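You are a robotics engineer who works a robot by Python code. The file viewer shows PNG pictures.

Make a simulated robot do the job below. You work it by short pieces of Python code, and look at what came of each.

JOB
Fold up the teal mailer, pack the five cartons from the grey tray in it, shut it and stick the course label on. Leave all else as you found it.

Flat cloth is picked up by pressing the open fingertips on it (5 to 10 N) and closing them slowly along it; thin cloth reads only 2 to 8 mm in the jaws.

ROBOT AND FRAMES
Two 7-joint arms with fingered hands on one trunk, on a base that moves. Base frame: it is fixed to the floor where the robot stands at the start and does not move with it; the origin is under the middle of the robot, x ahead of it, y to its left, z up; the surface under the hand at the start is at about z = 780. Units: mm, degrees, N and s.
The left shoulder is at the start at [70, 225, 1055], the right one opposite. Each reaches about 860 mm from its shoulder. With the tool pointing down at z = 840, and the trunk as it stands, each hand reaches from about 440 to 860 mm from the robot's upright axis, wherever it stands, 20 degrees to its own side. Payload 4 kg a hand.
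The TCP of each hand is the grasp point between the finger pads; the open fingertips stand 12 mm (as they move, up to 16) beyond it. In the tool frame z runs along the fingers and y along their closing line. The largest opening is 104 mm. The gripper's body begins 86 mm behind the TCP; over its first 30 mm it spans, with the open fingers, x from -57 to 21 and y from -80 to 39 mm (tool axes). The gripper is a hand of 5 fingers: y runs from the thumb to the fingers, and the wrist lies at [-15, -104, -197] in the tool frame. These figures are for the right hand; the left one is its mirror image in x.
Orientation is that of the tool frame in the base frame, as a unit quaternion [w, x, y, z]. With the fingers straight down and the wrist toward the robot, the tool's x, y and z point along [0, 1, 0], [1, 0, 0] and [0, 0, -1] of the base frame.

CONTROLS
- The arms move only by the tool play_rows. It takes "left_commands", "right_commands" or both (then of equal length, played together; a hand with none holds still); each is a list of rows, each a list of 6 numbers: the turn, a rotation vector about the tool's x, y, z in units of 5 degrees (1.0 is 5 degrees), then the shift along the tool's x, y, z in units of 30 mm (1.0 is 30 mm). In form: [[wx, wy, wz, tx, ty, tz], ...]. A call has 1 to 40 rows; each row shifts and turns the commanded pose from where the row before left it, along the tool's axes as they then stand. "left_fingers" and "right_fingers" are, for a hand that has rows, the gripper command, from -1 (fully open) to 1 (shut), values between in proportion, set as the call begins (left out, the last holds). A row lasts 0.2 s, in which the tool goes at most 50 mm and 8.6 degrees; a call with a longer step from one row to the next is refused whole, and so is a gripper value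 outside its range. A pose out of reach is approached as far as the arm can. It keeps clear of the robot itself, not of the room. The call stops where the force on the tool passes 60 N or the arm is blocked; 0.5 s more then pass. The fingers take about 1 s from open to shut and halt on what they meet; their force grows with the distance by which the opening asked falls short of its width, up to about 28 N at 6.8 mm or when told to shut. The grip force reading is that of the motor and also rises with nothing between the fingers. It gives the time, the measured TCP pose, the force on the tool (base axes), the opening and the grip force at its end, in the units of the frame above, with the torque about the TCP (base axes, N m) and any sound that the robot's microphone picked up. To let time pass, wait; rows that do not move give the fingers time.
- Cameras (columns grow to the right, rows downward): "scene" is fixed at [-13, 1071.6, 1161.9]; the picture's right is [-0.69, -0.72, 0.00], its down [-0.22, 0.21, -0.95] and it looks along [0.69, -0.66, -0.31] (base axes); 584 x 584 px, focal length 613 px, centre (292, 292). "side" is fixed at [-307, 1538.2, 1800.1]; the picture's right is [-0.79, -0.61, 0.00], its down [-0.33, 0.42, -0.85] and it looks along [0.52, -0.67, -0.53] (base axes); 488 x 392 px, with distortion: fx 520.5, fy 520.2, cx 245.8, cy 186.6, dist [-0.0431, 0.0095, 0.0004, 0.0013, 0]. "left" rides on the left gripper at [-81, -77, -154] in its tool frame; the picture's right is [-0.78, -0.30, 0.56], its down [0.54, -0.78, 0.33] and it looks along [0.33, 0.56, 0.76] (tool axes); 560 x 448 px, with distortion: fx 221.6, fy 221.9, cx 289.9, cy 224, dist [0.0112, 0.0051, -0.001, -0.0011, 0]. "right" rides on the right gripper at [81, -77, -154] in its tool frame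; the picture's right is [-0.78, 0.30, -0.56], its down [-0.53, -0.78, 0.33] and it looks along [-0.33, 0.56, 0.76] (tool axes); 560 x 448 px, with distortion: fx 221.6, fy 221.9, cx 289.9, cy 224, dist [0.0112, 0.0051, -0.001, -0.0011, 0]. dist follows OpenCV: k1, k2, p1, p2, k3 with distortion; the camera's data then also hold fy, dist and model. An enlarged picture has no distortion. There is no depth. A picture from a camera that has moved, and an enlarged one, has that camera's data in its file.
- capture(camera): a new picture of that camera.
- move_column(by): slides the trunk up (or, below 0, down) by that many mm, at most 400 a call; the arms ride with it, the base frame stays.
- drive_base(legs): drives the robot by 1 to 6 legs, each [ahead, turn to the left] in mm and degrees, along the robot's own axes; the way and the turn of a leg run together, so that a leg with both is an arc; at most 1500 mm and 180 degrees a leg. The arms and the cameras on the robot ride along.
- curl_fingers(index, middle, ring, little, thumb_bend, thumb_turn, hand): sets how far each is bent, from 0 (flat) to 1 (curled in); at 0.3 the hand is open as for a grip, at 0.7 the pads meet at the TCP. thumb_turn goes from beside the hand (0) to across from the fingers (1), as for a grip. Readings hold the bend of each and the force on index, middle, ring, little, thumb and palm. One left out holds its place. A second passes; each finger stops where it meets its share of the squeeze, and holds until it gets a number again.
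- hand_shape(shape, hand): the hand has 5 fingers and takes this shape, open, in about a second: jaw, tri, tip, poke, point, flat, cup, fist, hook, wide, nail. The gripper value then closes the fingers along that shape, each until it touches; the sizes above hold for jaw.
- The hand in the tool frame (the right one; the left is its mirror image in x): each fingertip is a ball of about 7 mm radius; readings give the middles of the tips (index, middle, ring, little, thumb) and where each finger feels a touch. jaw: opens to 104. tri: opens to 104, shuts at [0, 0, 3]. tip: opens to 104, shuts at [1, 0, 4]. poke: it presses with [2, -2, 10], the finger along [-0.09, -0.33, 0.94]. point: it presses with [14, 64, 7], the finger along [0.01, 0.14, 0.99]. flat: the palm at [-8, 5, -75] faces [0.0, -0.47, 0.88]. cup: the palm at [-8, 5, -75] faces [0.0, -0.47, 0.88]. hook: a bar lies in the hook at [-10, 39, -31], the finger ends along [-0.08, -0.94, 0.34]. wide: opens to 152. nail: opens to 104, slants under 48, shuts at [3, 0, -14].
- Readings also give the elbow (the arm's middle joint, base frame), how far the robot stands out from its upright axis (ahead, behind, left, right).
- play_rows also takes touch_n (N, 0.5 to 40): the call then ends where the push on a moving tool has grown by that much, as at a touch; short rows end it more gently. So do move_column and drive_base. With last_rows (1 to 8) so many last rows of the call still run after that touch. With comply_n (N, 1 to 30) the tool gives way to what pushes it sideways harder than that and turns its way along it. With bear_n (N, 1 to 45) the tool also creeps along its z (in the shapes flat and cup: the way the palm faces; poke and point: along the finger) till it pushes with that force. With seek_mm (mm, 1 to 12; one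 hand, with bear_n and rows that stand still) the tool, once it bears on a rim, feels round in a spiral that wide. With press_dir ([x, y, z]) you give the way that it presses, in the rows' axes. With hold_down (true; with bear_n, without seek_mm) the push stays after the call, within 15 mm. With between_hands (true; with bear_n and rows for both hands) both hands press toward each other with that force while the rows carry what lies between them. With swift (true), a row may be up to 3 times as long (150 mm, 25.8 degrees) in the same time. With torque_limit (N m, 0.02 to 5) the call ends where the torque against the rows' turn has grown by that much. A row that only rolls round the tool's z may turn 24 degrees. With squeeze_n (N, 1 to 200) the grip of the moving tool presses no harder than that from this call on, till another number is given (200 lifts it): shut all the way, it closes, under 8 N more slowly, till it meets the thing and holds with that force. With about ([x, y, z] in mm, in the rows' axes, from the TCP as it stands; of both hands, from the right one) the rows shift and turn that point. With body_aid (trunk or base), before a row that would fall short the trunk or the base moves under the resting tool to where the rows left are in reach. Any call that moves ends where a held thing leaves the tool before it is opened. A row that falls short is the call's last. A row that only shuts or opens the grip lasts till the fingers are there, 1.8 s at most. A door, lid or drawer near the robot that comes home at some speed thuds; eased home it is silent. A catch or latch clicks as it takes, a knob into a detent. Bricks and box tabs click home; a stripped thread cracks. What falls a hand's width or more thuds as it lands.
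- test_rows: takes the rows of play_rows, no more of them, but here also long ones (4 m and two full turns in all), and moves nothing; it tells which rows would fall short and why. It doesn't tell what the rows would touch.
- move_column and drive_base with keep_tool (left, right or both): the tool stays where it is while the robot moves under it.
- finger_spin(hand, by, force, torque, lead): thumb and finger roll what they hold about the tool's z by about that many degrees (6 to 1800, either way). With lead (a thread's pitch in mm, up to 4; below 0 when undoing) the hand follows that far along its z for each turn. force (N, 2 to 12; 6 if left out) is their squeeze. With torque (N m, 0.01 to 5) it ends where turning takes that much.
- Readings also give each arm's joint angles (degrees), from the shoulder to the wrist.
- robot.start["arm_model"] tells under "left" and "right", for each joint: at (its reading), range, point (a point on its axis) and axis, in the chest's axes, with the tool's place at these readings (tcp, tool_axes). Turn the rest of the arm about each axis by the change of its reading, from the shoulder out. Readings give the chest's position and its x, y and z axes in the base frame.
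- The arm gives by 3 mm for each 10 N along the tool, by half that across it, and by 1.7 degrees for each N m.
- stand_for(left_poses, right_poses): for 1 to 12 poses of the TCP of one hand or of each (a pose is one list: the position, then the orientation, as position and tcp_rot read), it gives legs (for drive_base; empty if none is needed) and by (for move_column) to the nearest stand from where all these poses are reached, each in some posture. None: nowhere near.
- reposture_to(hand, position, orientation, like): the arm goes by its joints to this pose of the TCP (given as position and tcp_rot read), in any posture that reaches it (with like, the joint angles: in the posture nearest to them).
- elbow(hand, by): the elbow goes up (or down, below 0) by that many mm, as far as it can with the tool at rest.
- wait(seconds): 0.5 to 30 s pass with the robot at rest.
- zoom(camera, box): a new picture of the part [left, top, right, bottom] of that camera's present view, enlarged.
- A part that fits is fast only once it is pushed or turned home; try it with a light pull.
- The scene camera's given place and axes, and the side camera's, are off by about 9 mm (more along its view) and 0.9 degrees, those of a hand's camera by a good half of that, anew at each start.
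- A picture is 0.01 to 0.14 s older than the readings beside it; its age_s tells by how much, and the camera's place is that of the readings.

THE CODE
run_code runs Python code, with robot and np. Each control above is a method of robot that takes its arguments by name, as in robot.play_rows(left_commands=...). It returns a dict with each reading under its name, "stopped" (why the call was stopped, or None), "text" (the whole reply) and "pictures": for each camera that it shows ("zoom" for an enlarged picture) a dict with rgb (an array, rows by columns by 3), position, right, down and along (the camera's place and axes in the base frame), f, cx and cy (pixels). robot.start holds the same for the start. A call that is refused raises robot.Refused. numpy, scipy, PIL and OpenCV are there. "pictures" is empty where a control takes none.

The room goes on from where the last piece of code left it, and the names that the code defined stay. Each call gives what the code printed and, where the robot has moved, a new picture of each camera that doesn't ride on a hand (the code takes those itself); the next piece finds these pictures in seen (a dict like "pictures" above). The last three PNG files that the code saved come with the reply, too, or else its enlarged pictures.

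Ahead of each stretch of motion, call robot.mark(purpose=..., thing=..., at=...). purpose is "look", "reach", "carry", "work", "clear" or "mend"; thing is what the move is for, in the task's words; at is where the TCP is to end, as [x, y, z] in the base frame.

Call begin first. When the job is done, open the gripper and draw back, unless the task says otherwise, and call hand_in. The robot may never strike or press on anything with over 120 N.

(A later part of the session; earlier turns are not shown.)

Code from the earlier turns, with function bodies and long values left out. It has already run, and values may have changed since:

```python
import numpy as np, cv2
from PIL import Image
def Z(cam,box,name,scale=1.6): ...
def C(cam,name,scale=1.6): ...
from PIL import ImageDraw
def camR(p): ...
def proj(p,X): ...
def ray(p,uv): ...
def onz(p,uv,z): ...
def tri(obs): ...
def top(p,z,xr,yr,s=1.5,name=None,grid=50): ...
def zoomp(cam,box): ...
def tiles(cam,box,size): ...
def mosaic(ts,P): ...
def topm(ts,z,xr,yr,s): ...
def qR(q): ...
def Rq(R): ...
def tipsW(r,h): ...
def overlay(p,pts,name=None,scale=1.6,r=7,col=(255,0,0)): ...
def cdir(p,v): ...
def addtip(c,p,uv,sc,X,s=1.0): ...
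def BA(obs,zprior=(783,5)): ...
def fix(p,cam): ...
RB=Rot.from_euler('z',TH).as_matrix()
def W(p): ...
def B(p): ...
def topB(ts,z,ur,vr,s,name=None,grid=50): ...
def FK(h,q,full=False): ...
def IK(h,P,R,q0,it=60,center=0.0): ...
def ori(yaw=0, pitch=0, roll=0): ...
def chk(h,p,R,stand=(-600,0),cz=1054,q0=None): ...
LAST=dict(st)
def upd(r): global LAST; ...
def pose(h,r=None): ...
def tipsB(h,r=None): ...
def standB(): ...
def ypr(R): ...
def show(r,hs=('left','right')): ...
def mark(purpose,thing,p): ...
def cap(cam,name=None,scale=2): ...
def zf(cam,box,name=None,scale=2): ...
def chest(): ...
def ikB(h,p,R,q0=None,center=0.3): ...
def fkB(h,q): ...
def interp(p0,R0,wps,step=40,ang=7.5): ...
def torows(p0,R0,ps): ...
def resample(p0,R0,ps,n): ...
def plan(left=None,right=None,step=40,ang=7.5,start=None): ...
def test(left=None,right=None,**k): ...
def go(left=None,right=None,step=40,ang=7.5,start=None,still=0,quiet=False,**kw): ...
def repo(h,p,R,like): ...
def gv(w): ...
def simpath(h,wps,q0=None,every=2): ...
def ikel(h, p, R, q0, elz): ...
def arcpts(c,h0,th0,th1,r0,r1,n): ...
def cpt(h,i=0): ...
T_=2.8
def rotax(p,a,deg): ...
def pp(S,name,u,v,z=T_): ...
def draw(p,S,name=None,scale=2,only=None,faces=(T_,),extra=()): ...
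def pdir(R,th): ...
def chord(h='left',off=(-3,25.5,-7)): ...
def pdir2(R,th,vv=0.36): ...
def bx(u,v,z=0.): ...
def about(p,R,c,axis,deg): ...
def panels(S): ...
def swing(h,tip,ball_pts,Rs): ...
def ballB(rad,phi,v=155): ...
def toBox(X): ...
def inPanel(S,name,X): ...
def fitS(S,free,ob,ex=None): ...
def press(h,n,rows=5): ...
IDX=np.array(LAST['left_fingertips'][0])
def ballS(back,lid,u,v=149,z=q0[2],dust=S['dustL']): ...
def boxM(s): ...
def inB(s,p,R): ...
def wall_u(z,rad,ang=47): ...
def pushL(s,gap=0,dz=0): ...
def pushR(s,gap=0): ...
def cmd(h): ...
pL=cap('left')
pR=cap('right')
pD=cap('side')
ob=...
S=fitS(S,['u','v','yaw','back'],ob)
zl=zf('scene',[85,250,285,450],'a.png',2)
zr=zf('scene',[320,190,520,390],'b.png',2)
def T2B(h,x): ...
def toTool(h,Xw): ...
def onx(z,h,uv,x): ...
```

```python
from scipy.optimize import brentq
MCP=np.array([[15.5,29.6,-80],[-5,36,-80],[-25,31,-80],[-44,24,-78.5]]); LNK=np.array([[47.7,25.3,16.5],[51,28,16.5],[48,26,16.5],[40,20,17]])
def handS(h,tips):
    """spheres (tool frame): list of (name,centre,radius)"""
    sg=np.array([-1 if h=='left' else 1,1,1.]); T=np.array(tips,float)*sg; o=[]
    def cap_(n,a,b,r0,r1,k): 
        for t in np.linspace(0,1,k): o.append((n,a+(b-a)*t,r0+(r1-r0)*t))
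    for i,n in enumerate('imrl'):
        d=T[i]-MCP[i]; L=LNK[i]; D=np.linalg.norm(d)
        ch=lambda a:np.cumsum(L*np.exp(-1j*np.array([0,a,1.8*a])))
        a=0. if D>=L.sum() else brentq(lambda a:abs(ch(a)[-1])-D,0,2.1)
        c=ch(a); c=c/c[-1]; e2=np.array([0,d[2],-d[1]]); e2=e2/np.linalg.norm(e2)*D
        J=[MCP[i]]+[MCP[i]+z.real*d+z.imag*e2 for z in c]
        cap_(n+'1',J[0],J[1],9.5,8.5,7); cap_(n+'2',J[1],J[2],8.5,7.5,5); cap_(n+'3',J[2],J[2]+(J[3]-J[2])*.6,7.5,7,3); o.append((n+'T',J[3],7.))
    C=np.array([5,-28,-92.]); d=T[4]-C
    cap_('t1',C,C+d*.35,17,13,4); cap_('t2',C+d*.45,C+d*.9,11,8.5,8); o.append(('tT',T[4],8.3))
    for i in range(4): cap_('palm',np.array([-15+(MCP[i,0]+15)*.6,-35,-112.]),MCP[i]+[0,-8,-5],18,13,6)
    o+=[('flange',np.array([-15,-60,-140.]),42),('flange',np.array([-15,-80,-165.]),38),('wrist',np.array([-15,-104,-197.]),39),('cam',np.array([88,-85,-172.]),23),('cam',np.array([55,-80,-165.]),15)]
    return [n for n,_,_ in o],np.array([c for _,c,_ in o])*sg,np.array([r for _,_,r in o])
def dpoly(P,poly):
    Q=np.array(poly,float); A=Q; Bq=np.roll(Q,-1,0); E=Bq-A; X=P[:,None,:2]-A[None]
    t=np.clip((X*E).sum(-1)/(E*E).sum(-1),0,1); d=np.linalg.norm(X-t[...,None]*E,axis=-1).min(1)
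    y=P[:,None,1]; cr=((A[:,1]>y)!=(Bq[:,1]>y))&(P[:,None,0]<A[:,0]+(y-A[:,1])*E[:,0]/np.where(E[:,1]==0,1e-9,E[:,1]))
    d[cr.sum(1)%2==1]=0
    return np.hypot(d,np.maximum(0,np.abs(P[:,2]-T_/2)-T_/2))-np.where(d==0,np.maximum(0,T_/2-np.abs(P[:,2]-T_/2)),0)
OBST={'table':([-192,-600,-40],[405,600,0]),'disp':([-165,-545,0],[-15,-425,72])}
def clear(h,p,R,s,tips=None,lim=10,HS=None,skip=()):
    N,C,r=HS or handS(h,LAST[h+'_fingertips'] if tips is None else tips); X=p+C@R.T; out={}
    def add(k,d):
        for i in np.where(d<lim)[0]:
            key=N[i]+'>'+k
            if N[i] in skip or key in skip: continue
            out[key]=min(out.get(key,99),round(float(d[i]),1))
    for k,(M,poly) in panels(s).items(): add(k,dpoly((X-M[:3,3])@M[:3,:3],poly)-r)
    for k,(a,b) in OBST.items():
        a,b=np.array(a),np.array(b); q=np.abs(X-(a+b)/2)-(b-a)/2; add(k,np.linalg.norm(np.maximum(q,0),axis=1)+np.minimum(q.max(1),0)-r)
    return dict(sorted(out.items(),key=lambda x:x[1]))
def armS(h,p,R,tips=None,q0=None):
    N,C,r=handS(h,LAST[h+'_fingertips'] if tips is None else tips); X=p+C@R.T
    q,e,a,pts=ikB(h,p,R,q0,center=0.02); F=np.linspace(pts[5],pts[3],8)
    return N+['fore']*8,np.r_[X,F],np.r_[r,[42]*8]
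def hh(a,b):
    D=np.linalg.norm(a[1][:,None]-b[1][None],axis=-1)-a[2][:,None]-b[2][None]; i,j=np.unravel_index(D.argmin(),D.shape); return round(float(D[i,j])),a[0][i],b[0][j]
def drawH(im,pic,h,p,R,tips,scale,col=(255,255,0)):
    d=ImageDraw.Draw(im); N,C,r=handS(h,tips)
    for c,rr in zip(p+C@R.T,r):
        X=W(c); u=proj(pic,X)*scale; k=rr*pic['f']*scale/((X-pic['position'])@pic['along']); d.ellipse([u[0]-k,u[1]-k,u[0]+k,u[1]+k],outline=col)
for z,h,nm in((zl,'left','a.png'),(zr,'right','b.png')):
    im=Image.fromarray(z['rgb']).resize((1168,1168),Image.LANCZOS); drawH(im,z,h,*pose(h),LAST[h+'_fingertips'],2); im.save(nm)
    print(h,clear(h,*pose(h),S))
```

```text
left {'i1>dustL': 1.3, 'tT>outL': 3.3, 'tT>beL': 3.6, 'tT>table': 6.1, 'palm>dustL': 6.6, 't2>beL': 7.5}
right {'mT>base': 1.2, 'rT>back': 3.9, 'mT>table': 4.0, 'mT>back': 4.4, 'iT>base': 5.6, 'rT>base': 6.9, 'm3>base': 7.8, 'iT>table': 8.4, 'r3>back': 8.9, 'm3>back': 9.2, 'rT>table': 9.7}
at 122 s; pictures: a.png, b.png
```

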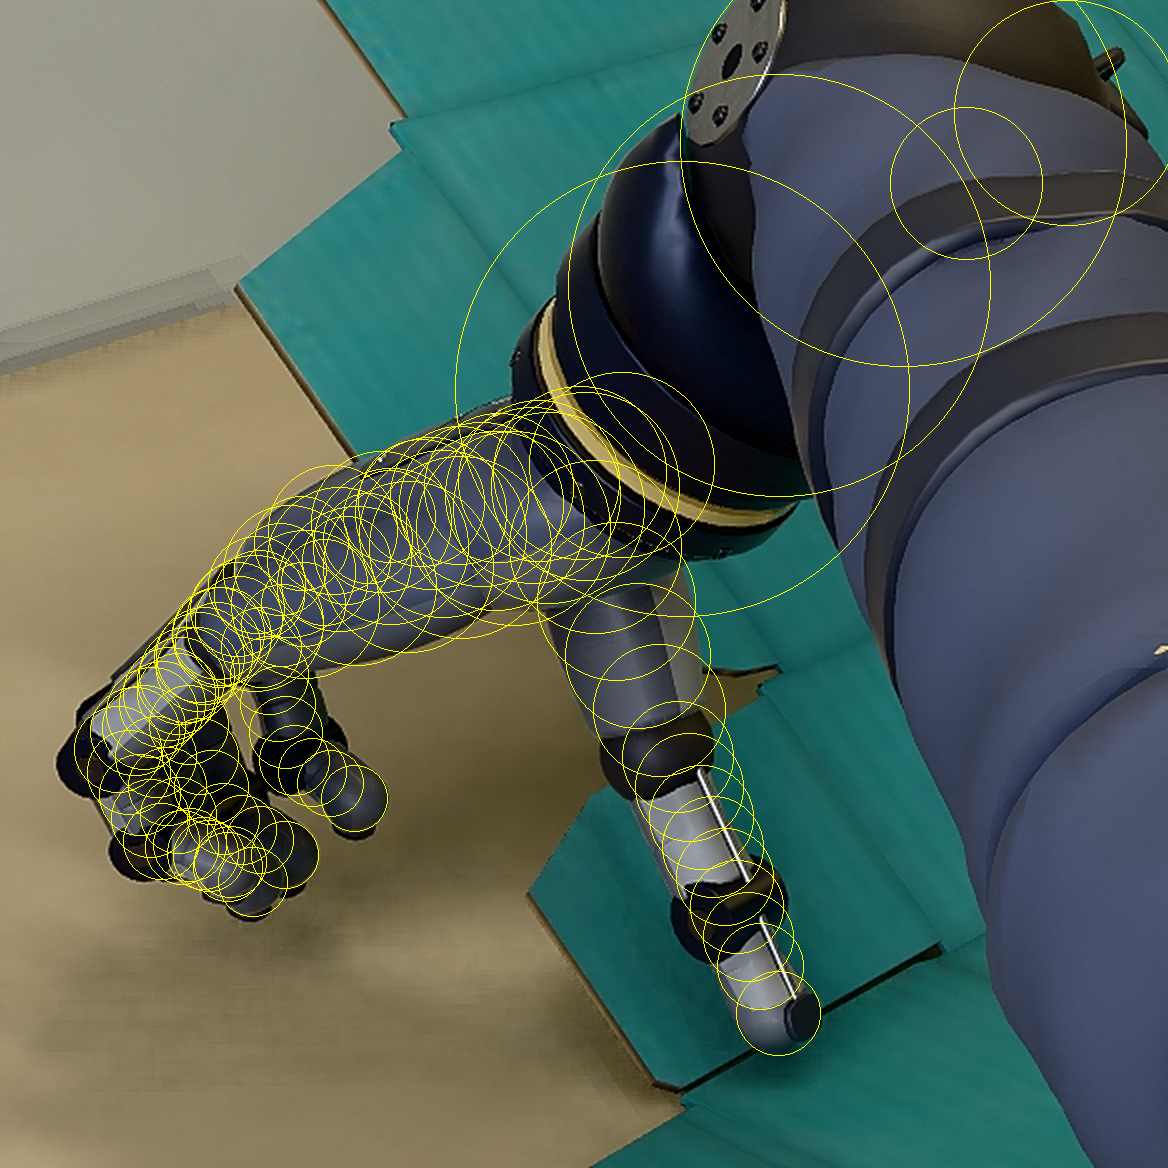

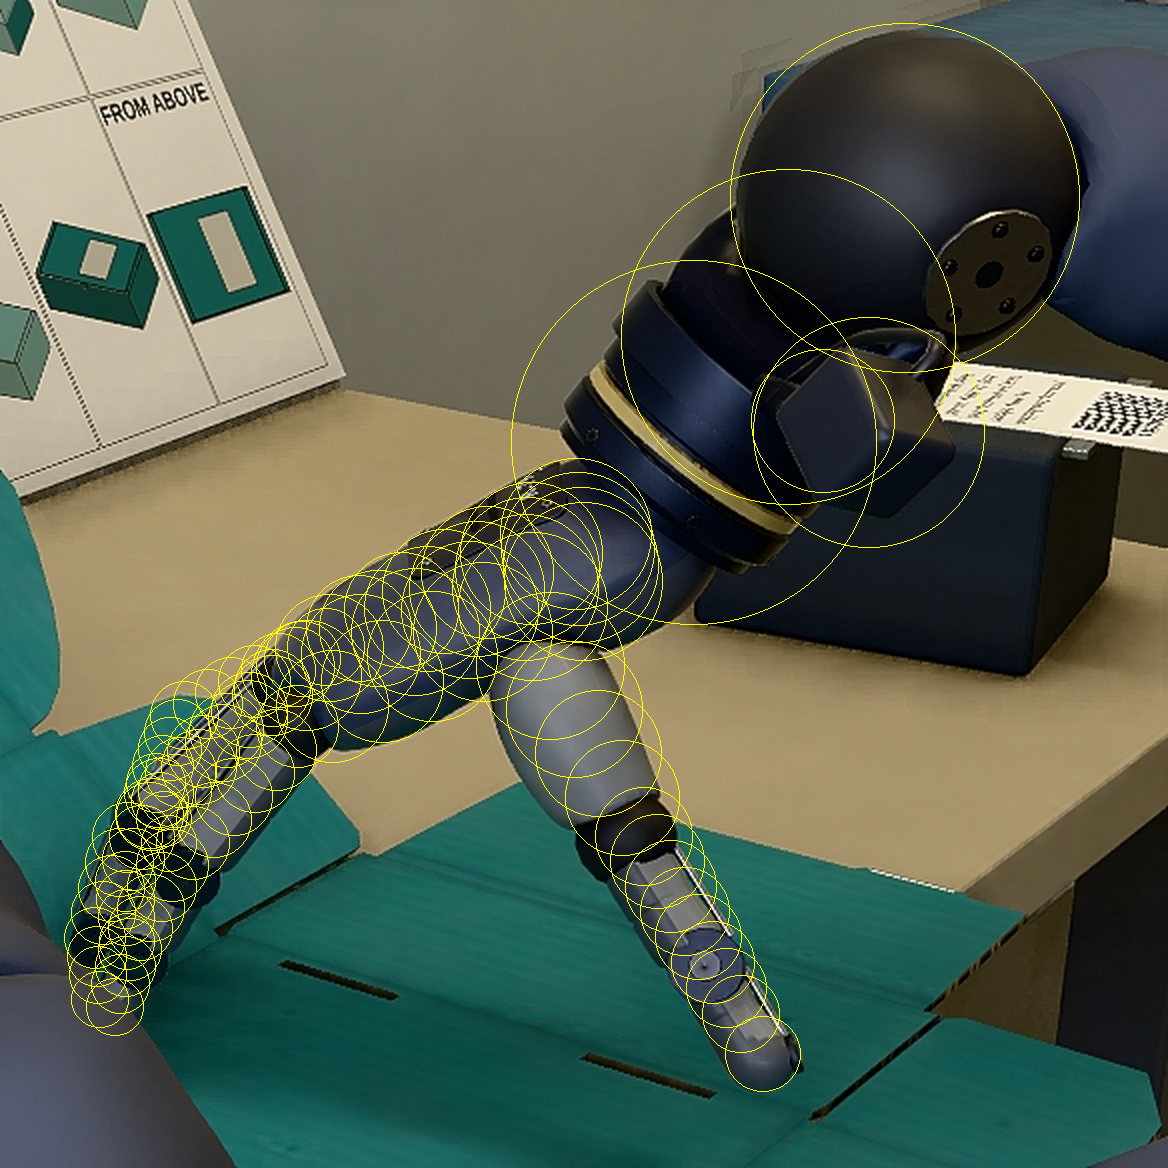

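```python
S['back']=40
TLn=np.array(LAST['left_fingertips']); TRn=np.array(LAST['right_fingertips'])
HL=handS('left',TLn); HR=handS('right',TRn)
def at(tipT,X,R): return np.array(X,float)-R@np.array(tipT,float),R
def sweep(h,wps,s,HS,lim=6,step=10,start=None,skip=()):
    ps=interp(*(start or pose(h)),[w[:2] for w in wps],step,4); worst={}
    for i,(p,R) in enumerate(ps):
        for k,v in clear(h,p,R,s,HS=HS,lim=lim,skip=skip).items():
            if v<worst.get(k,(99,))[0]: worst[k]=(v,f'{i+1}/{len(ps)}')
    print(h,'sweep',dict(sorted(worst.items(),key=lambda x:x[1][0])))
def stB(th):
    m=np.clip((th-40)/(104-40),0,1); return {**S,'back':th,'lid':8.8*m,'dustL':3.5*m}
def hookB(th,z=-7,u=276,v=148):
    pit=np.interp(th,[40,90,165],[8,10,12]); R=ori(-16,pit)
    return at(IDX,pp(stB(th),'dustL',u,v,z),R)
holdR=at(TRn[1],bx(20,-222,12),ori(70,0))
print('hold',holdR[0],clear('right',*holdR,S,HS=HR,lim=30), ikB('right',*holdR)[:3])
aR=armS('right',*holdR)
for th in range(40,166,10):
    p,R=hookB(th); q,e,a,_=ikB('left',p,R,center=.02)
    print(th,p.round(),q.round(),round(e,1),clear('left',p,R,stB(th),HS=HL,lim=6),clear('right',*holdR,stB(th),HS=HR,lim=20,skip=('table','inR','stR','outR')),hh(armS('left',p,R),aR))
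```

```text
hold [-148.5 -278.4   12.6] {'mT>inR': 2.2, 'mT>table': 5.0, 'iT>inR': 6.5, 'rT>inR': 7.5, 'm3>inR': 8.8, 'iT>table': 9.3, 'rT>table': 10.3, 'm3>table': 11.6, 'i3>inR': 12.9, 'mT>stR': 14.1, 'r3>inR': 14.1, 'i3>table': 15.7, 'iT>stR': 16.1, 'r3>table': 16.9, 'm3>stR': 17.4, 'm2>inR': 18.2, 'mT>outR': 19.6, 'm2>table': 21.0, 'iT>outR': 21.2, 'i3>stR': 21.3, 'i2>inR': 22.0, 'm3>outR': 22.2, 'r2>inR': 23.5, 'm2>stR': 23.9, 'i2>table': 24.8, 'i3>outR': 25.8, 'r2>table': 26.3, 'lT>inR': 26.9, 'm2>outR': 27.6, 'rT>stR': 27.9, 'i2>stR': 29.3, 'lT>table': 29.7} (array([ 64.3,  55.7, -62.3,  80.8, 103.7, -69.4, -52.7]), np.float64(0.003615756804837558), np.float64(0.0034582190026273252))
40 [ 71. 180.  99.] [ 78.  17. -55.  45.  55. -58.   5.] 0.0 {'i2>dustL': -1.2, 'iT>dustL': 0.1, 'i3>dustL': 1.8, 'i1>dustL': 5.7} {'mT>inR': 2.2, 'mT>table': 5.0, 'iT>inR': 6.5, 'rT>inR': 7.5, 'm3>inR': 8.8, 'iT>table': 9.3, 'rT>table': 10.3, 'm3>table': 11.6, 'i3>inR': 12.9, 'mT>stR': 14.1, 'r3>inR': 14.1, 'i3>table': 15.7, 'iT>stR': 16.1, 'r3>table': 16.9, 'm3>stR': 17.4, 'm2>inR': 18.2, 'mT>outR': 19.6} (368, 'cam', 'm1')
50 [ 46. 180. 126.] [ 77.  22. -54.  58.  54. -64.  11.] 0.0 {'iT>dustL': 0.0, 'i2>dustL': 2.5, 'i3>dustL': 2.9} {'mT>inR': 2.2, 'mT>table': 5.0, 'iT>inR': 6.5, 'rT>inR': 7.5, 'm3>inR': 8.8, 'iT>table': 9.3, 'rT>table': 10.3, 'm3>table': 11.6, 'i3>inR': 12.9, 'mT>stR': 14.1, 'r3>inR': 14.1, 'i3>table': 15.7, 'iT>stR': 16.1, 'r3>table': 16.9, 'm3>stR': 17.4, 'm2>inR': 18.2, 'mT>outR': 19.6} (379, 'cam', 'm1')
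60 [ 16. 180. 148.] [ 76.  27. -53.  69.  53. -68.  16.] 0.0 {'iT>dustL': 0.0, 'i3>dustL': 3.9} {'mT>inR': 2.2, 'mT>table': 5.0, 'iT>inR': 6.5, 'rT>inR': 7.5, 'm3>inR': 8.8, 'iT>table': 9.3, 'rT>table': 10.3, 'm3>table': 11.6, 'i3>inR': 12.9, 'mT>stR': 14.1, 'r3>inR': 14.1, 'i3>table': 15.7, 'iT>stR': 16.1, 'r3>table': 16.9, 'm3>stR': 17.4, 'm2>inR': 18.2, 'mT>outR': 19.6} (390, 'cam', 'm1')
70 [-18. 180. 164.] [ 75.  31. -52.  80.  53. -73.  21.] 0.0 {'iT>dustL': -0.0, 'i3>dustL': 4.7} {'mT>inR': 2.2, 'mT>table': 5.0, 'iT>inR': 6.5, 'rT>inR': 7.5, 'm3>inR': 8.8, 'iT>table': 9.3, 'rT>table': 10.3, 'm3>table': 11.6, 'i3>inR': 12.9, 'mT>stR': 14.1, 'r3>inR': 14.1, 'i3>table': 15.7, 'iT>stR': 16.1, 'r3>table': 16.9, 'm3>stR': 17.4, 'm2>inR': 18.2, 'mT>outR': 19.6} (400, 'cam', 'm1')
80 [-54. 180. 172.] [ 73.  35. -51.  90.  53. -76.  26.] 0.0 {'iT>dustL': -0.0, 'i3>dustL': 5.4} {'mT>inR': 2.2, 'mT>table': 5.0, 'iT>inR': 6.5, 'rT>inR': 7.5, 'm3>inR': 8.8, 'iT>table': 9.3, 'rT>table': 10.3, 'm3>table': 11.6, 'i3>inR': 12.9, 'mT>stR': 14.1, 'r3>inR': 14.1, 'i3>table': 15.7, 'iT>stR': 16.1, 'r3>table': 16.9, 'm3>stR': 17.4, 'm2>inR': 18.2, 'mT>outR': 19.6} (397, 'iT', 'm1')
90 [-91. 180. 174.] [ 71.  40. -50.  99.  53. -79.  31.] 0.0 {'iT>dustL': -0.1, 'i3>dustL': 5.8} {'mT>inR': 2.2, 'mT>table': 5.0, 'iT>inR': 6.5, 'rT>inR': 7.5, 'm3>inR': 8.8, 'iT>table': 9.3, 'rT>table': 10.3, 'm3>table': 11.6, 'i3>inR': 12.9, 'mT>stR': 14.1, 'r3>inR': 14.1, 'i3>table': 15.7, 'iT>stR': 16.1, 'r3>table': 16.9, 'm3>stR': 17.4, 'm2>inR': 18.2, 'mT>outR': 19.6} (391, 'iT', 'm1')
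100 [-128.  180.  169.] [ 69.  43. -49. 109.  53. -81.  36.] 0.0 {'iT>dustL': -0.1} {'mT>inR': 2.2, 'mT>table': 5.0, 'iT>inR': 6.5, 'rT>inR': 7.5, 'm3>inR': 8.8, 'iT>table': 9.3, 'rT>table': 10.3, 'm3>table': 11.6, 'i3>inR': 12.9, 'mT>stR': 14.1, 'r3>inR': 14.1, 'i3>table': 15.7, 'iT>stR': 16.1, 'r3>table': 16.9, 'm3>stR': 17.4, 'm2>inR': 18.2, 'mT>outR': 19.6} (384, 'i2', 'm1')
110 [-161.  180.  157.] [ 66.  47. -49. 117.  53. -82.  40.] 0.0 {'iT>dustL': -0.1} {'mT>inR': 2.2, 'mT>table': 5.0, 'iT>inR': 6.5, 'rT>inR': 7.5, 'm3>inR': 8.8, 'iT>table': 9.3, 'rT>table': 10.3, 'm3>table': 11.6, 'i3>inR': 12.9, 'mT>stR': 14.1, 'r3>inR': 14.1, 'i3>table': 15.7, 'iT>stR': 16.1, 'r3>table': 16.9, 'm3>stR': 17.4, 'm2>inR': 18.2, 'mT>outR': 19.6} (379, 'i2', 'm1')
120 [-190.  180.  141.] [ 62.  51. -49. 124.  51. -81.  44.] 0.0 {'iT>dustL': -0.1, 'mT>dustL': 5.3, 'i3>dustL': 6.0} {'mT>inR': 2.2, 'mT>table': 5.0, 'iT>inR': 6.5, 'rT>inR': 7.5, 'm3>inR': 8.8, 'iT>table': 9.3, 'rT>table': 10.3, 'm3>table': 11.6, 'i3>inR': 12.9, 'mT>stR': 14.1, 'r3>inR': 14.1, 'i3>table': 15.7, 'iT>stR': 16.1, 'r3>table': 16.9, 'm3>stR': 17.4, 'm2>inR': 18.2, 'mT>outR': 19.6} (375, 'i2', 'm1')
130 [-217.  180.  120.] [ 58.  54. -49. 130.  48. -80.  47.] 0.0 {'iT>dustL': -0.1, 'mT>dustL': 3.6, 'i3>dustL': 5.7} {'mT>inR': 2.2, 'mT>table': 5.0, 'iT>inR': 6.5, 'rT>inR': 7.5, 'm3>inR': 8.8, 'iT>table': 9.3, 'rT>table': 10.3, 'm3>table': 11.6, 'i3>inR': 12.9, 'mT>stR': 14.1, 'r3>inR': 14.1, 'i3>table': 15.7, 'iT>stR': 16.1, 'r3>table': 16.9, 'm3>stR': 17.4, 'm2>inR': 18.2, 'mT>outR': 19.6} (373, 'i2', 'm1')
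140 [-239.  179.   94.] [ 54.  57. -51. 134.  44. -78.  51.] 0.0 {'iT>dustL': -0.1, 'mT>dustL': 1.8, 'i3>dustL': 5.2, 'rT>dustL': 6.0} {'mT>inR': 2.2, 'mT>table': 5.0, 'iT>inR': 6.5, 'rT>inR': 7.5, 'm3>inR': 8.8, 'iT>table': 9.3, 'rT>table': 10.3, 'm3>table': 11.6, 'i3>inR': 12.9, 'mT>stR': 14.1, 'r3>inR': 14.1, 'i3>table': 15.7, 'iT>stR': 16.1, 'r3>table': 16.9, 'm3>stR': 17.4, 'm2>inR': 18.2, 'mT>outR': 19.6} (371, 'i1', 'm1')
150 [-257.  179.   65.] [ 49.  59. -53. 137.  38. -75.  54.] 0.0 {'iT>dustL': -0.1, 'mT>dustL': -0.0, 'm3>dustL': 4.4, 'i3>dustL': 4.6, 'rT>dustL': 4.8} {'mT>inR': 2.2, 'mT>table': 5.0, 'iT>inR': 6.5, 'rT>inR': 7.5, 'm3>inR': 8.8, 'iT>table': 9.3, 'rT>table': 10.3, 'm3>table': 11.6, 'i3>inR': 12.9, 'mT>stR': 14.1, 'r3>inR': 14.1, 'i3>table': 15.7, 'iT>stR': 16.1, 'r3>table': 16.9, 'm3>stR': 17.4, 'm2>beR': 18.1, 'm3>beR': 18.1, 'm2>inR': 18.2, 'mT>outR': 19.6} (367, 'i1', 'i2')
160 [-269.  179.   33.] [ 44.  60. -55. 139.  31. -71.  56.] 0.0 {'mT>dustL': -1.8, 'iT>dustL': -0.1, 'm3>dustL': 1.8, 'rT>dustL': 3.7, 'i3>dustL': 3.8, 'r3>dustL': 6.0} {'mT>inR': 2.2, 'mT>table': 5.0, 'iT>inR': 6.5, 'rT>inR': 7.5, 'm3>inR': 8.8, 'iT>table': 9.3, 'rT>table': 10.3, 'm3>table': 11.6, 'i3>inR': 12.9, 'mT>stR': 14.1, 'r3>inR': 14.1, 'i3>table': 15.7, 'iT>stR': 16.1, 'r3>table': 16.9, 'm3>beR': 17.2, 'm3>stR': 17.4, 'm2>beR': 17.8, 'm2>inR': 18.2, 'mT>beR': 18.4, 'mT>outR': 19.6} (364, 'i1', 'i2')
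at 122 s; pictures: none, as the robot has not moved
```

```python
def hookB(th,z=-7,u=277,v=148):
    pit=np.interp(th,[40,100,165],[6,10,6]); R=ori(-16,pit)
    return at(IDX,pp(stB(th),'dustL',u,v,z),R)
p0,R0h=hookB(40,z=-15,u=281)
print(p0)
wl=[(np.array([12,232,25.]),ori(12,4)),(np.array([35,252,70.]),ori(0,5)),(p0+[4,52,3],ori(-12,6)),(p0+[2,25,0],R0h),(p0,R0h)]
for b in(39,43): sweep('left',wl,{**S,'back':b},HL)
pr,Rr=pose('right')
wr=[(pr+[-15,-15,12],ori(34,-1)),(holdR[0]+[0,30,16],ori(64,0)),(holdR[0]+[0,0,3],holdR[1])]
sweep('right',wr,S,HR)
arcB=[hookB(t) for t in np.arange(40,165.1,5)]
test(left=wl,right=wr)
print(robot.test_rows(**plan(left=[wl[1],wl[-1]]+arcB[1:],step=400,ang=90))['text'])
```

```text
[ 79.4 179.8  97.5]
left sweep {'iT>dustL': (4.6, '22/22'), 'i2>dustL': (5.7, '22/22')}
left sweep {'palm>dustL': (5.8, '1/22')}
right sweep {'mT>inR': (5.2, '23/23'), 'mT>base': (5.8, '1/23')}
rows 7 every row is in reach
left fingertips at the last pose, as now bent (base frame): [[681.0, 694.0, 896.0], [689.0, 712.0, 891.0], [685.0, 729.0, 895.0], [676.0, 750.0, 910.0], [575.0, 721.0, 876.0]]
right fingertips at the last pose, as now bent (base frame): [[492.0, 296.0, 799.0], [507.0, 298.0, 795.0], [528.0, 288.0, 800.0], [543.0, 275.0, 819.0], [409.0, 164.0, 816.0]]
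every row is in reach
left fingertips at the last pose, as now bent (base frame): [[328.0, 649.0, 820.0], [336.0, 667.0, 815.0], [332.0, 685.0, 818.0], [323.0, 706.0, 833.0], [222.0, 677.0, 800.0]]
at 122 s; pictures: scene, side
```

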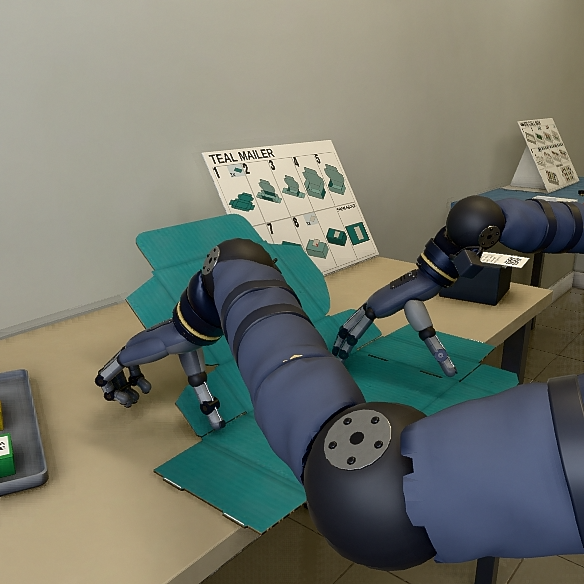

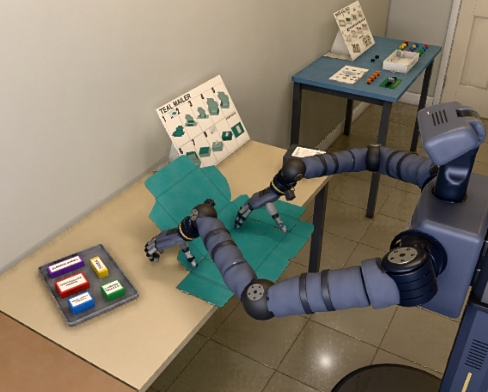

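```python
mark('reach','teal mailer',p0)
r=go(left=wl,right=wr,step=25)
mark('work','teal mailer',holdR[0])
r=press('right',25,6)
pL=cap('left'); pR=cap('right')
draw(pL,S,'a.png',2); draw(pR,S,'b.png',2)
print(LAST['right_fingertips'],clear('left',*pose('left'),S))
```

```text
t 124.6 stopped: None | stand [-722.4    4.5    0.7] cz 1055.6
  left p [ 78.9 178.7  96.8] ypr [-15.9   5.7  -0.1] F [0.5 0.6 0. ] w 96.9 ff [0.0, 0.0, 0.1, 0.0, 0.0, 0.0] q [ 80.  13. -51.  36.  54. -59.  -1.] el [-332.  294.  230.]
  right p [-147.4 -278.3   15.1] ypr [69.8  0.2 -0.1] F [ 0.3 -0.6 -0.9] w 141.2 ff [0.0, 0.0, 0.0, 0.0, 0.0, 0.0] q [ 65.  56. -63.  81. 104. -69. -53.] el [-466. -479.  201.]
  > left joints allow a turn about the tool's z of: [10.0, -60.0]
  > right joints allow a turn about the tool's z of: [210.0, -120.0]
t 126.3 stopped: None | stand [-722.4    4.5    0.7] cz 1056.7
  right p [-147.3 -277.8    0.7] ypr [69.6  3.4 -0.9] F [-2.8 -4.9 18. ] w 140.3 ff [5.2, 13.4, 0.0, 0.0, 0.0, 0.0] q [ 61.  56. -62.  80. 106. -65. -56.] el [-471. -479.  191.]
  > left_mean force: [-0.13, 0.22, -0.04]
  > right_mean force: [-1.13, -3.74, 10.81]
  > right_touch: [[7.7, 70.4, 1.8], [-6.3, 86.8, 2.6], -, -, -]
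  > right joints allow a turn about the tool's z of: [210.0, -120.0]
[[6.2, 72.1, -2.9], [-5.7, 81.5, -2.8], [-28.8, 72.9, -4.7], [-46.7, 63.3, -24.1], [59.8, -73.7, -21.2]] {'i2>dustL': 6.4, 'iT>dustL': 6.4, 'i3>dustL': 8.4, 'i1>dustL': 8.6}
at 126 s; pictures: scene, side, a.png, b.png
```

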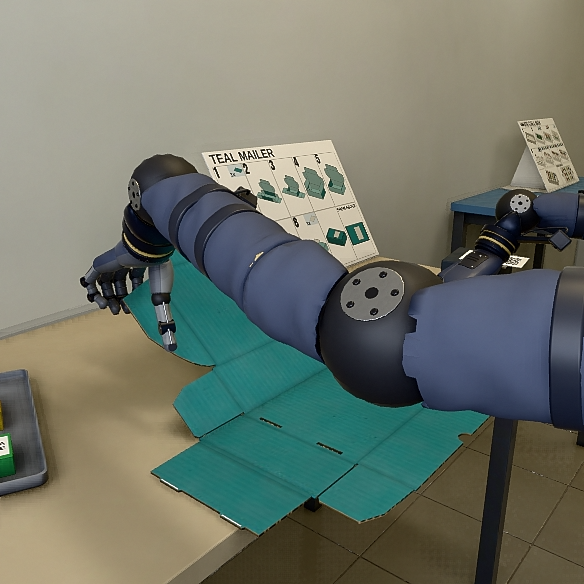

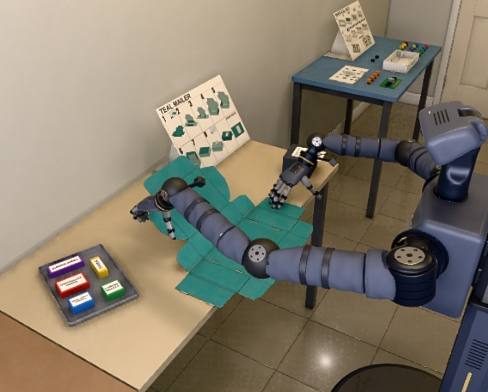

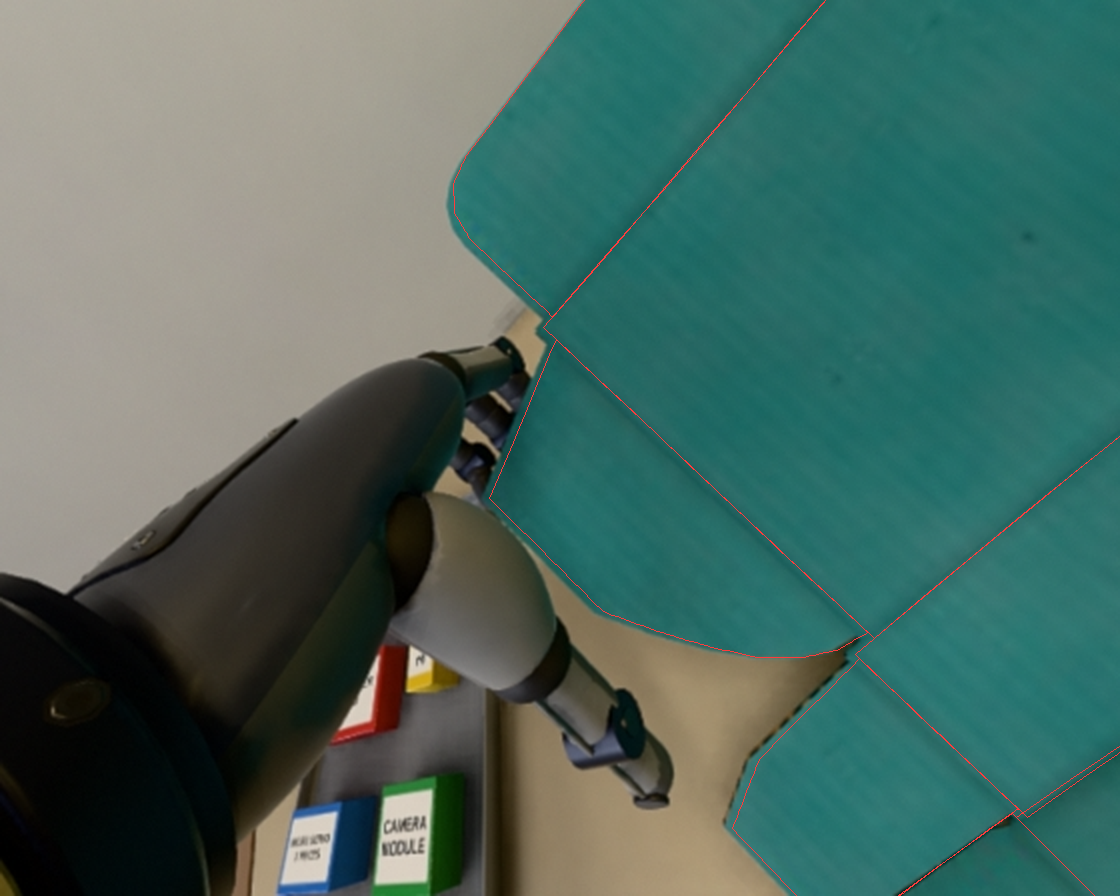

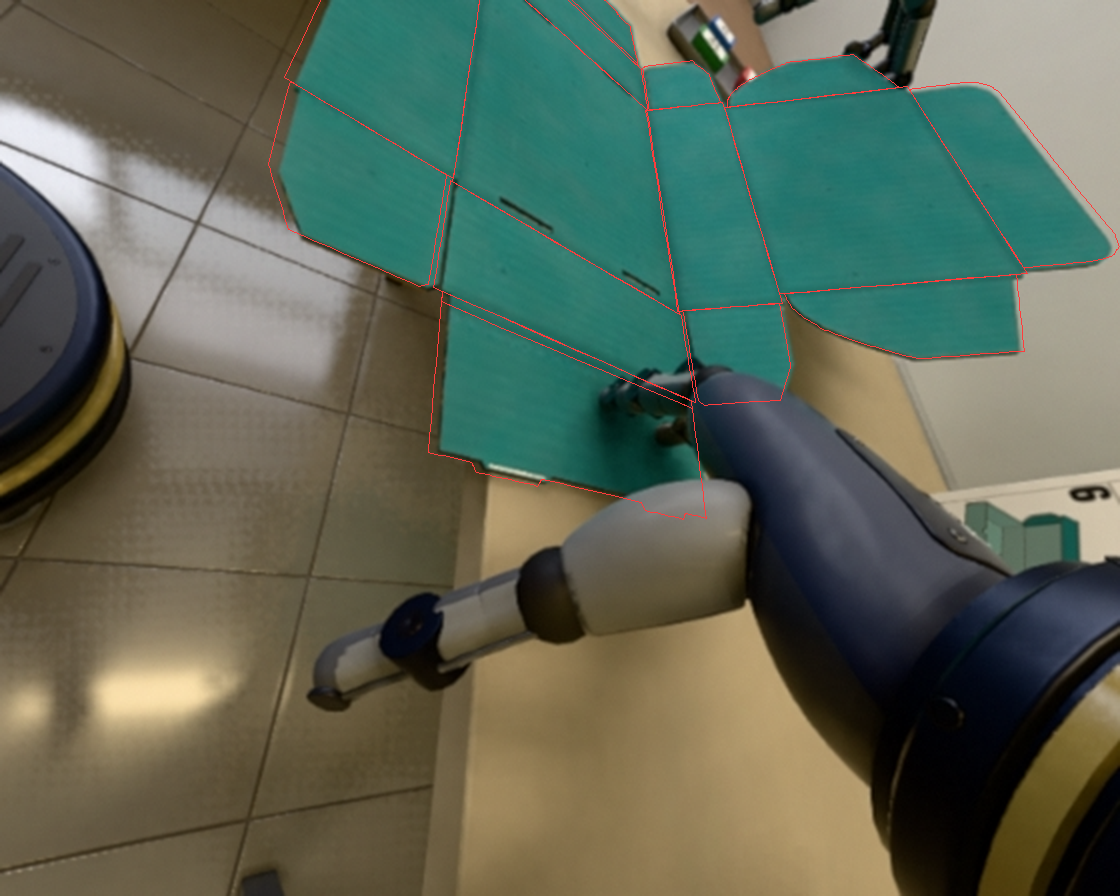

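```python
print(r.get('right_still pressing with'))
def F(h): return RB.T@np.array(LAST[h+'_wrist_force'])
mark('work','teal mailer',hookB(140)[0])
r=go(left=[hookB(t) for t in np.arange(42,60.1,3)],step=25)
print(F('right'),r.get('right_still pressing with'))
if F('right')[2]>15 and not r['stopped']:
    r=go(left=[hookB(t) for t in np.arange(65,140.1,5)],step=25,still=3)
    print(F('right'),r.get('right_still pressing with'))
    S2=stB(140)
else: S2=stB(60)
pL=cap('left'); pR=cap('right')
draw(pL,S2,'a.png',2); draw(pR,S2,'b.png',2); draw(cap('scene'),S2,'c.png',2)
```

```text
25
t 128.9 stopped: None | stand [-722.4    4.5    0.7] cz 1055.5
  left p [ 19.3 179.3 150.5] ypr [-16.2   7.8  -0. ] F [ 0.5 -0.4 -1. ] w 97.1 ff [0.2, 0.0, 0.0, 0.0, 0.0, 0.0] q [ 77.  25. -52.  66.  54. -69.  14.] el [-357.  362.  219.]
  > right_touch: [[7.8, 71.9, 1.0], [-5.6, 86.3, 1.9], -, -, -]
  > left joints allow a turn about the tool's z of: [50.0, -90.0]
[-3.9 -6.8 23.4] 25
t 133.2 stopped: None | stand [-722.4    4.5    0.7] cz 1055.3
  left p [-242.7  180.1   96.1] ypr [-16.    7.3   0.1] F [1.6 0.7 1. ] w 97.7 ff [1.5, 0.0, 0.0, 0.0, 0.1, 0.1] q [ 55.  55. -49. 132.  49. -82.  48.] el [-485.  491.  171.]
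  > left_mean force: [1.39, 0.32, 1.1]
  > left_touch: [[-12.5, 29.8, -9.0], -, -, -, -]
  > right_mean force: [-1.85, -3.41, 24.94]
  > right_touch: [[8.3, 75.1, -0.6], [-5.9, 88.7, 0.8], -, -, -]
  > left joints allow a turn about the tool's z of: [220.0, -110.0]
[-3.8 -4.  23.9] 25
at 133 s; pictures: scene, side, a.png, b.png, c.png
```

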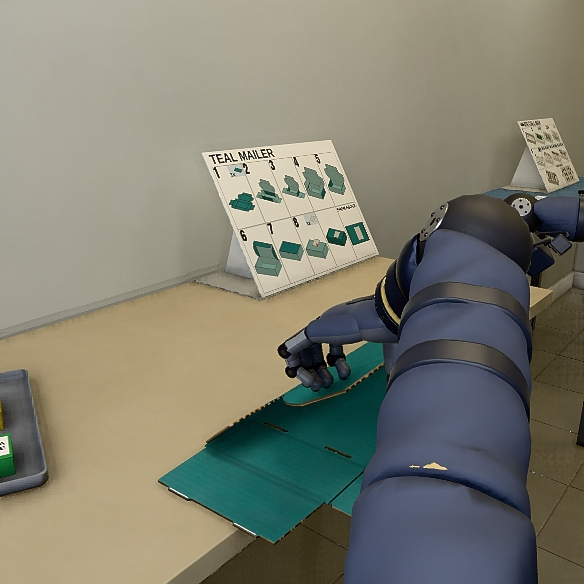

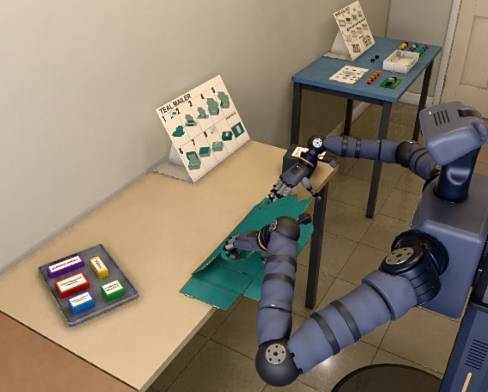

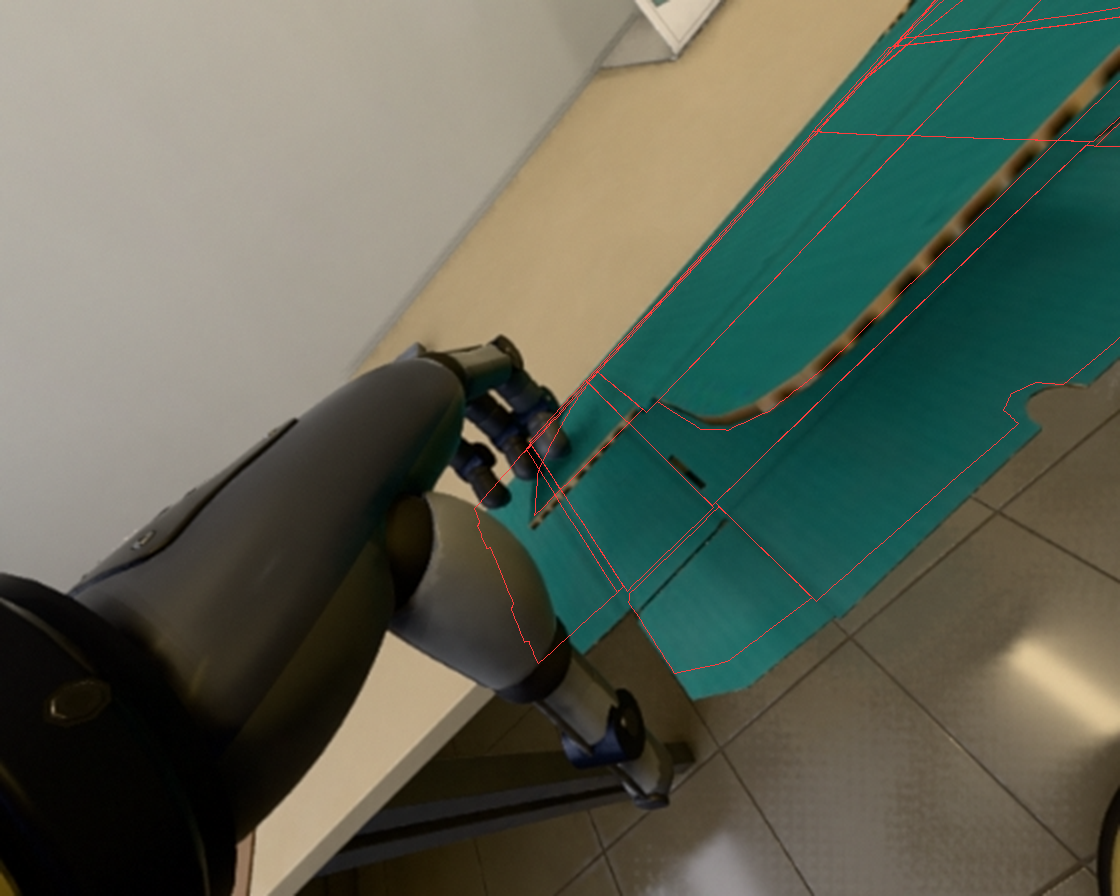

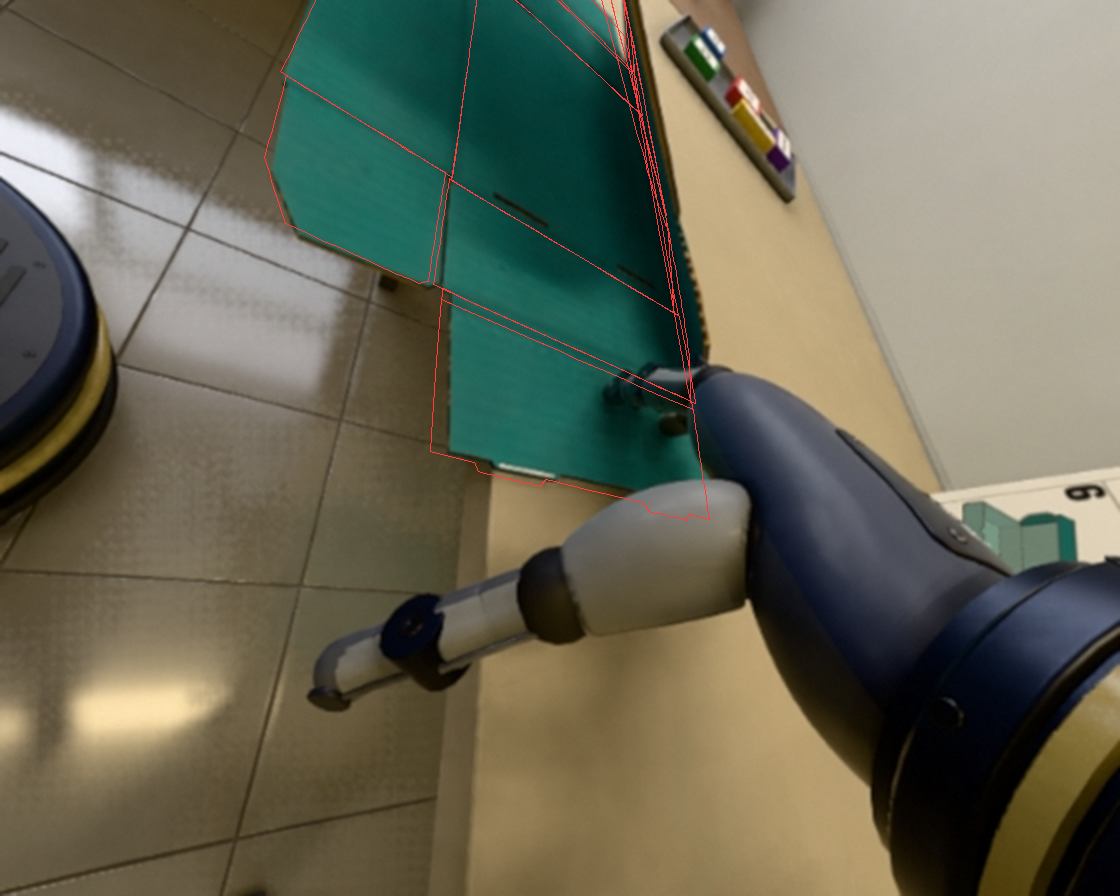

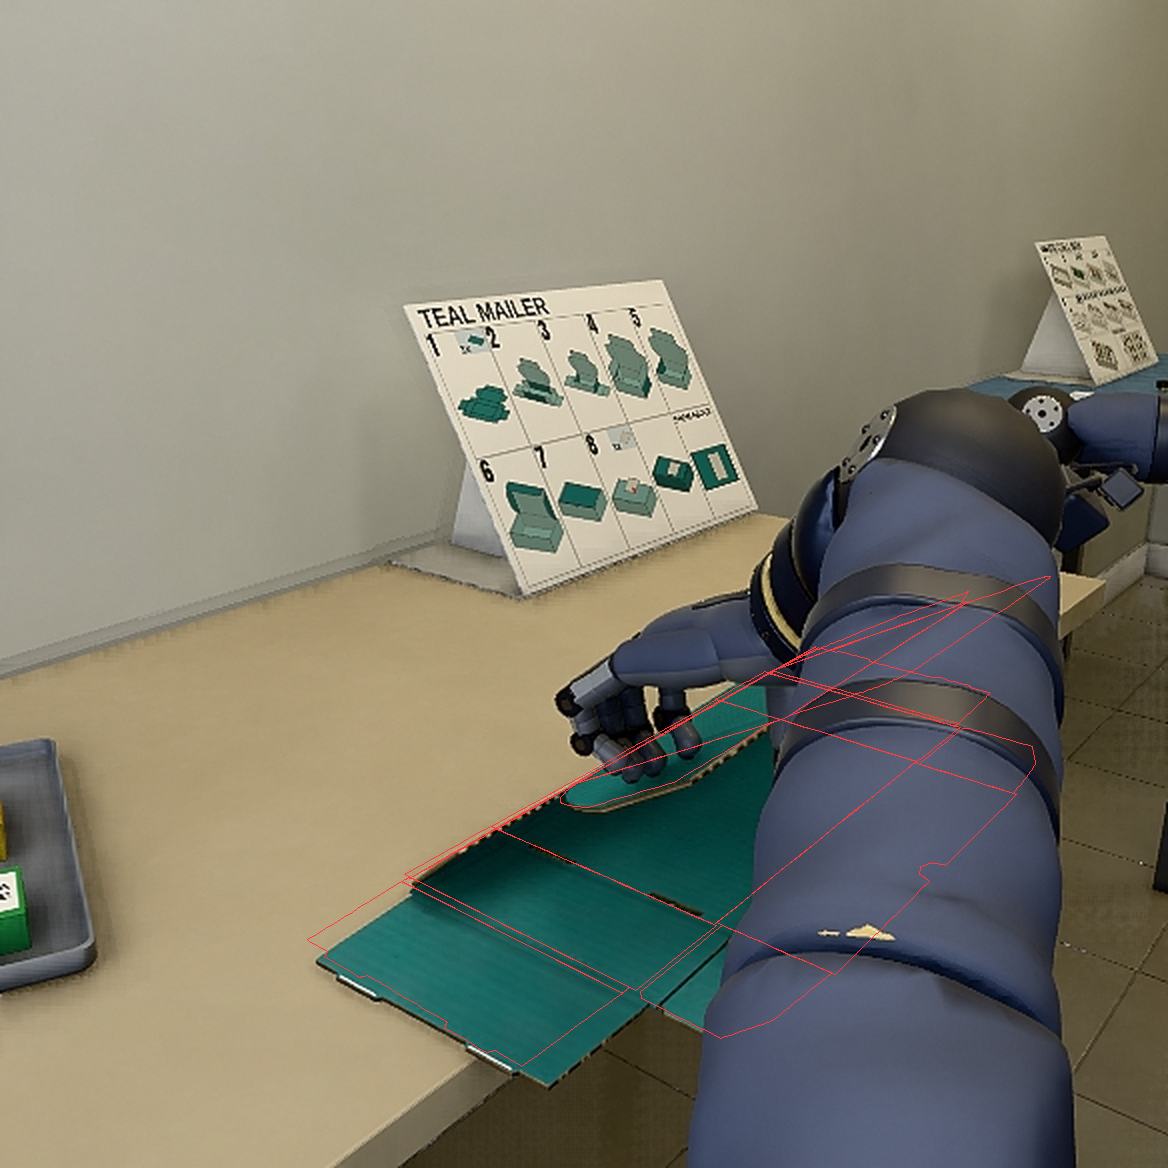

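```python
pS=cap('scene')
ob=[(pS,2,(317,960),'inL',75.5,273),(pS,2,(552,1082),'inL',-75.5,273),(pL,2,(694,698),'feL',-134.5,200),(pL,2,(746,691),'feL',-146.5,174),
    (pL,2,(531,525),'dustL',283,176.5,0),(pL,2,(654,400),'lid',311.5,114.5,0),(pR,2,(450,449),'inR',-75.5,-273),(pR,2,(494,193),'base',-60,-121),(pR,2,(549,225),'base',-26.5,-121),
    (pR,2,(299,234),'feR',-134.5,-200)]
S2=fitS(stB(140),['u','v','yaw','back','lid','dustL'],ob,ex=lambda s:[(s['dustL']-4)*.3,(s['lid']-10)*.05])
draw(pL,S2,'a.png',2); draw(pR,S2,'b.png',2)
z=zf('scene',[140,300,400,560]); draw(z,S2,'c.png',2,faces=(0,T_))
print(clear('left',*pose('left'),S2), inPanel(S2,'dustL',tipsB('left')[0]))
```

```text
{'u': -142.38, 'v': 19.74, 'yaw': 2.68, 'back': 138.55, 'lid': 8.64, 'dustL': 3.6} res [0.2 1.5 0.4 3.5 0.6 4.  1.2 1.7 1.8 0.7] [-0.1 -0.1]
{'iT>dustL': 0.7, 'mT>dustL': 2.2, 'i3>dustL': 5.7, 'rT>dustL': 6.4, 'm3>dustL': 7.1} [268.1 147.   -7.7]
at 133 s; pictures: a.png, b.png, c.png
```

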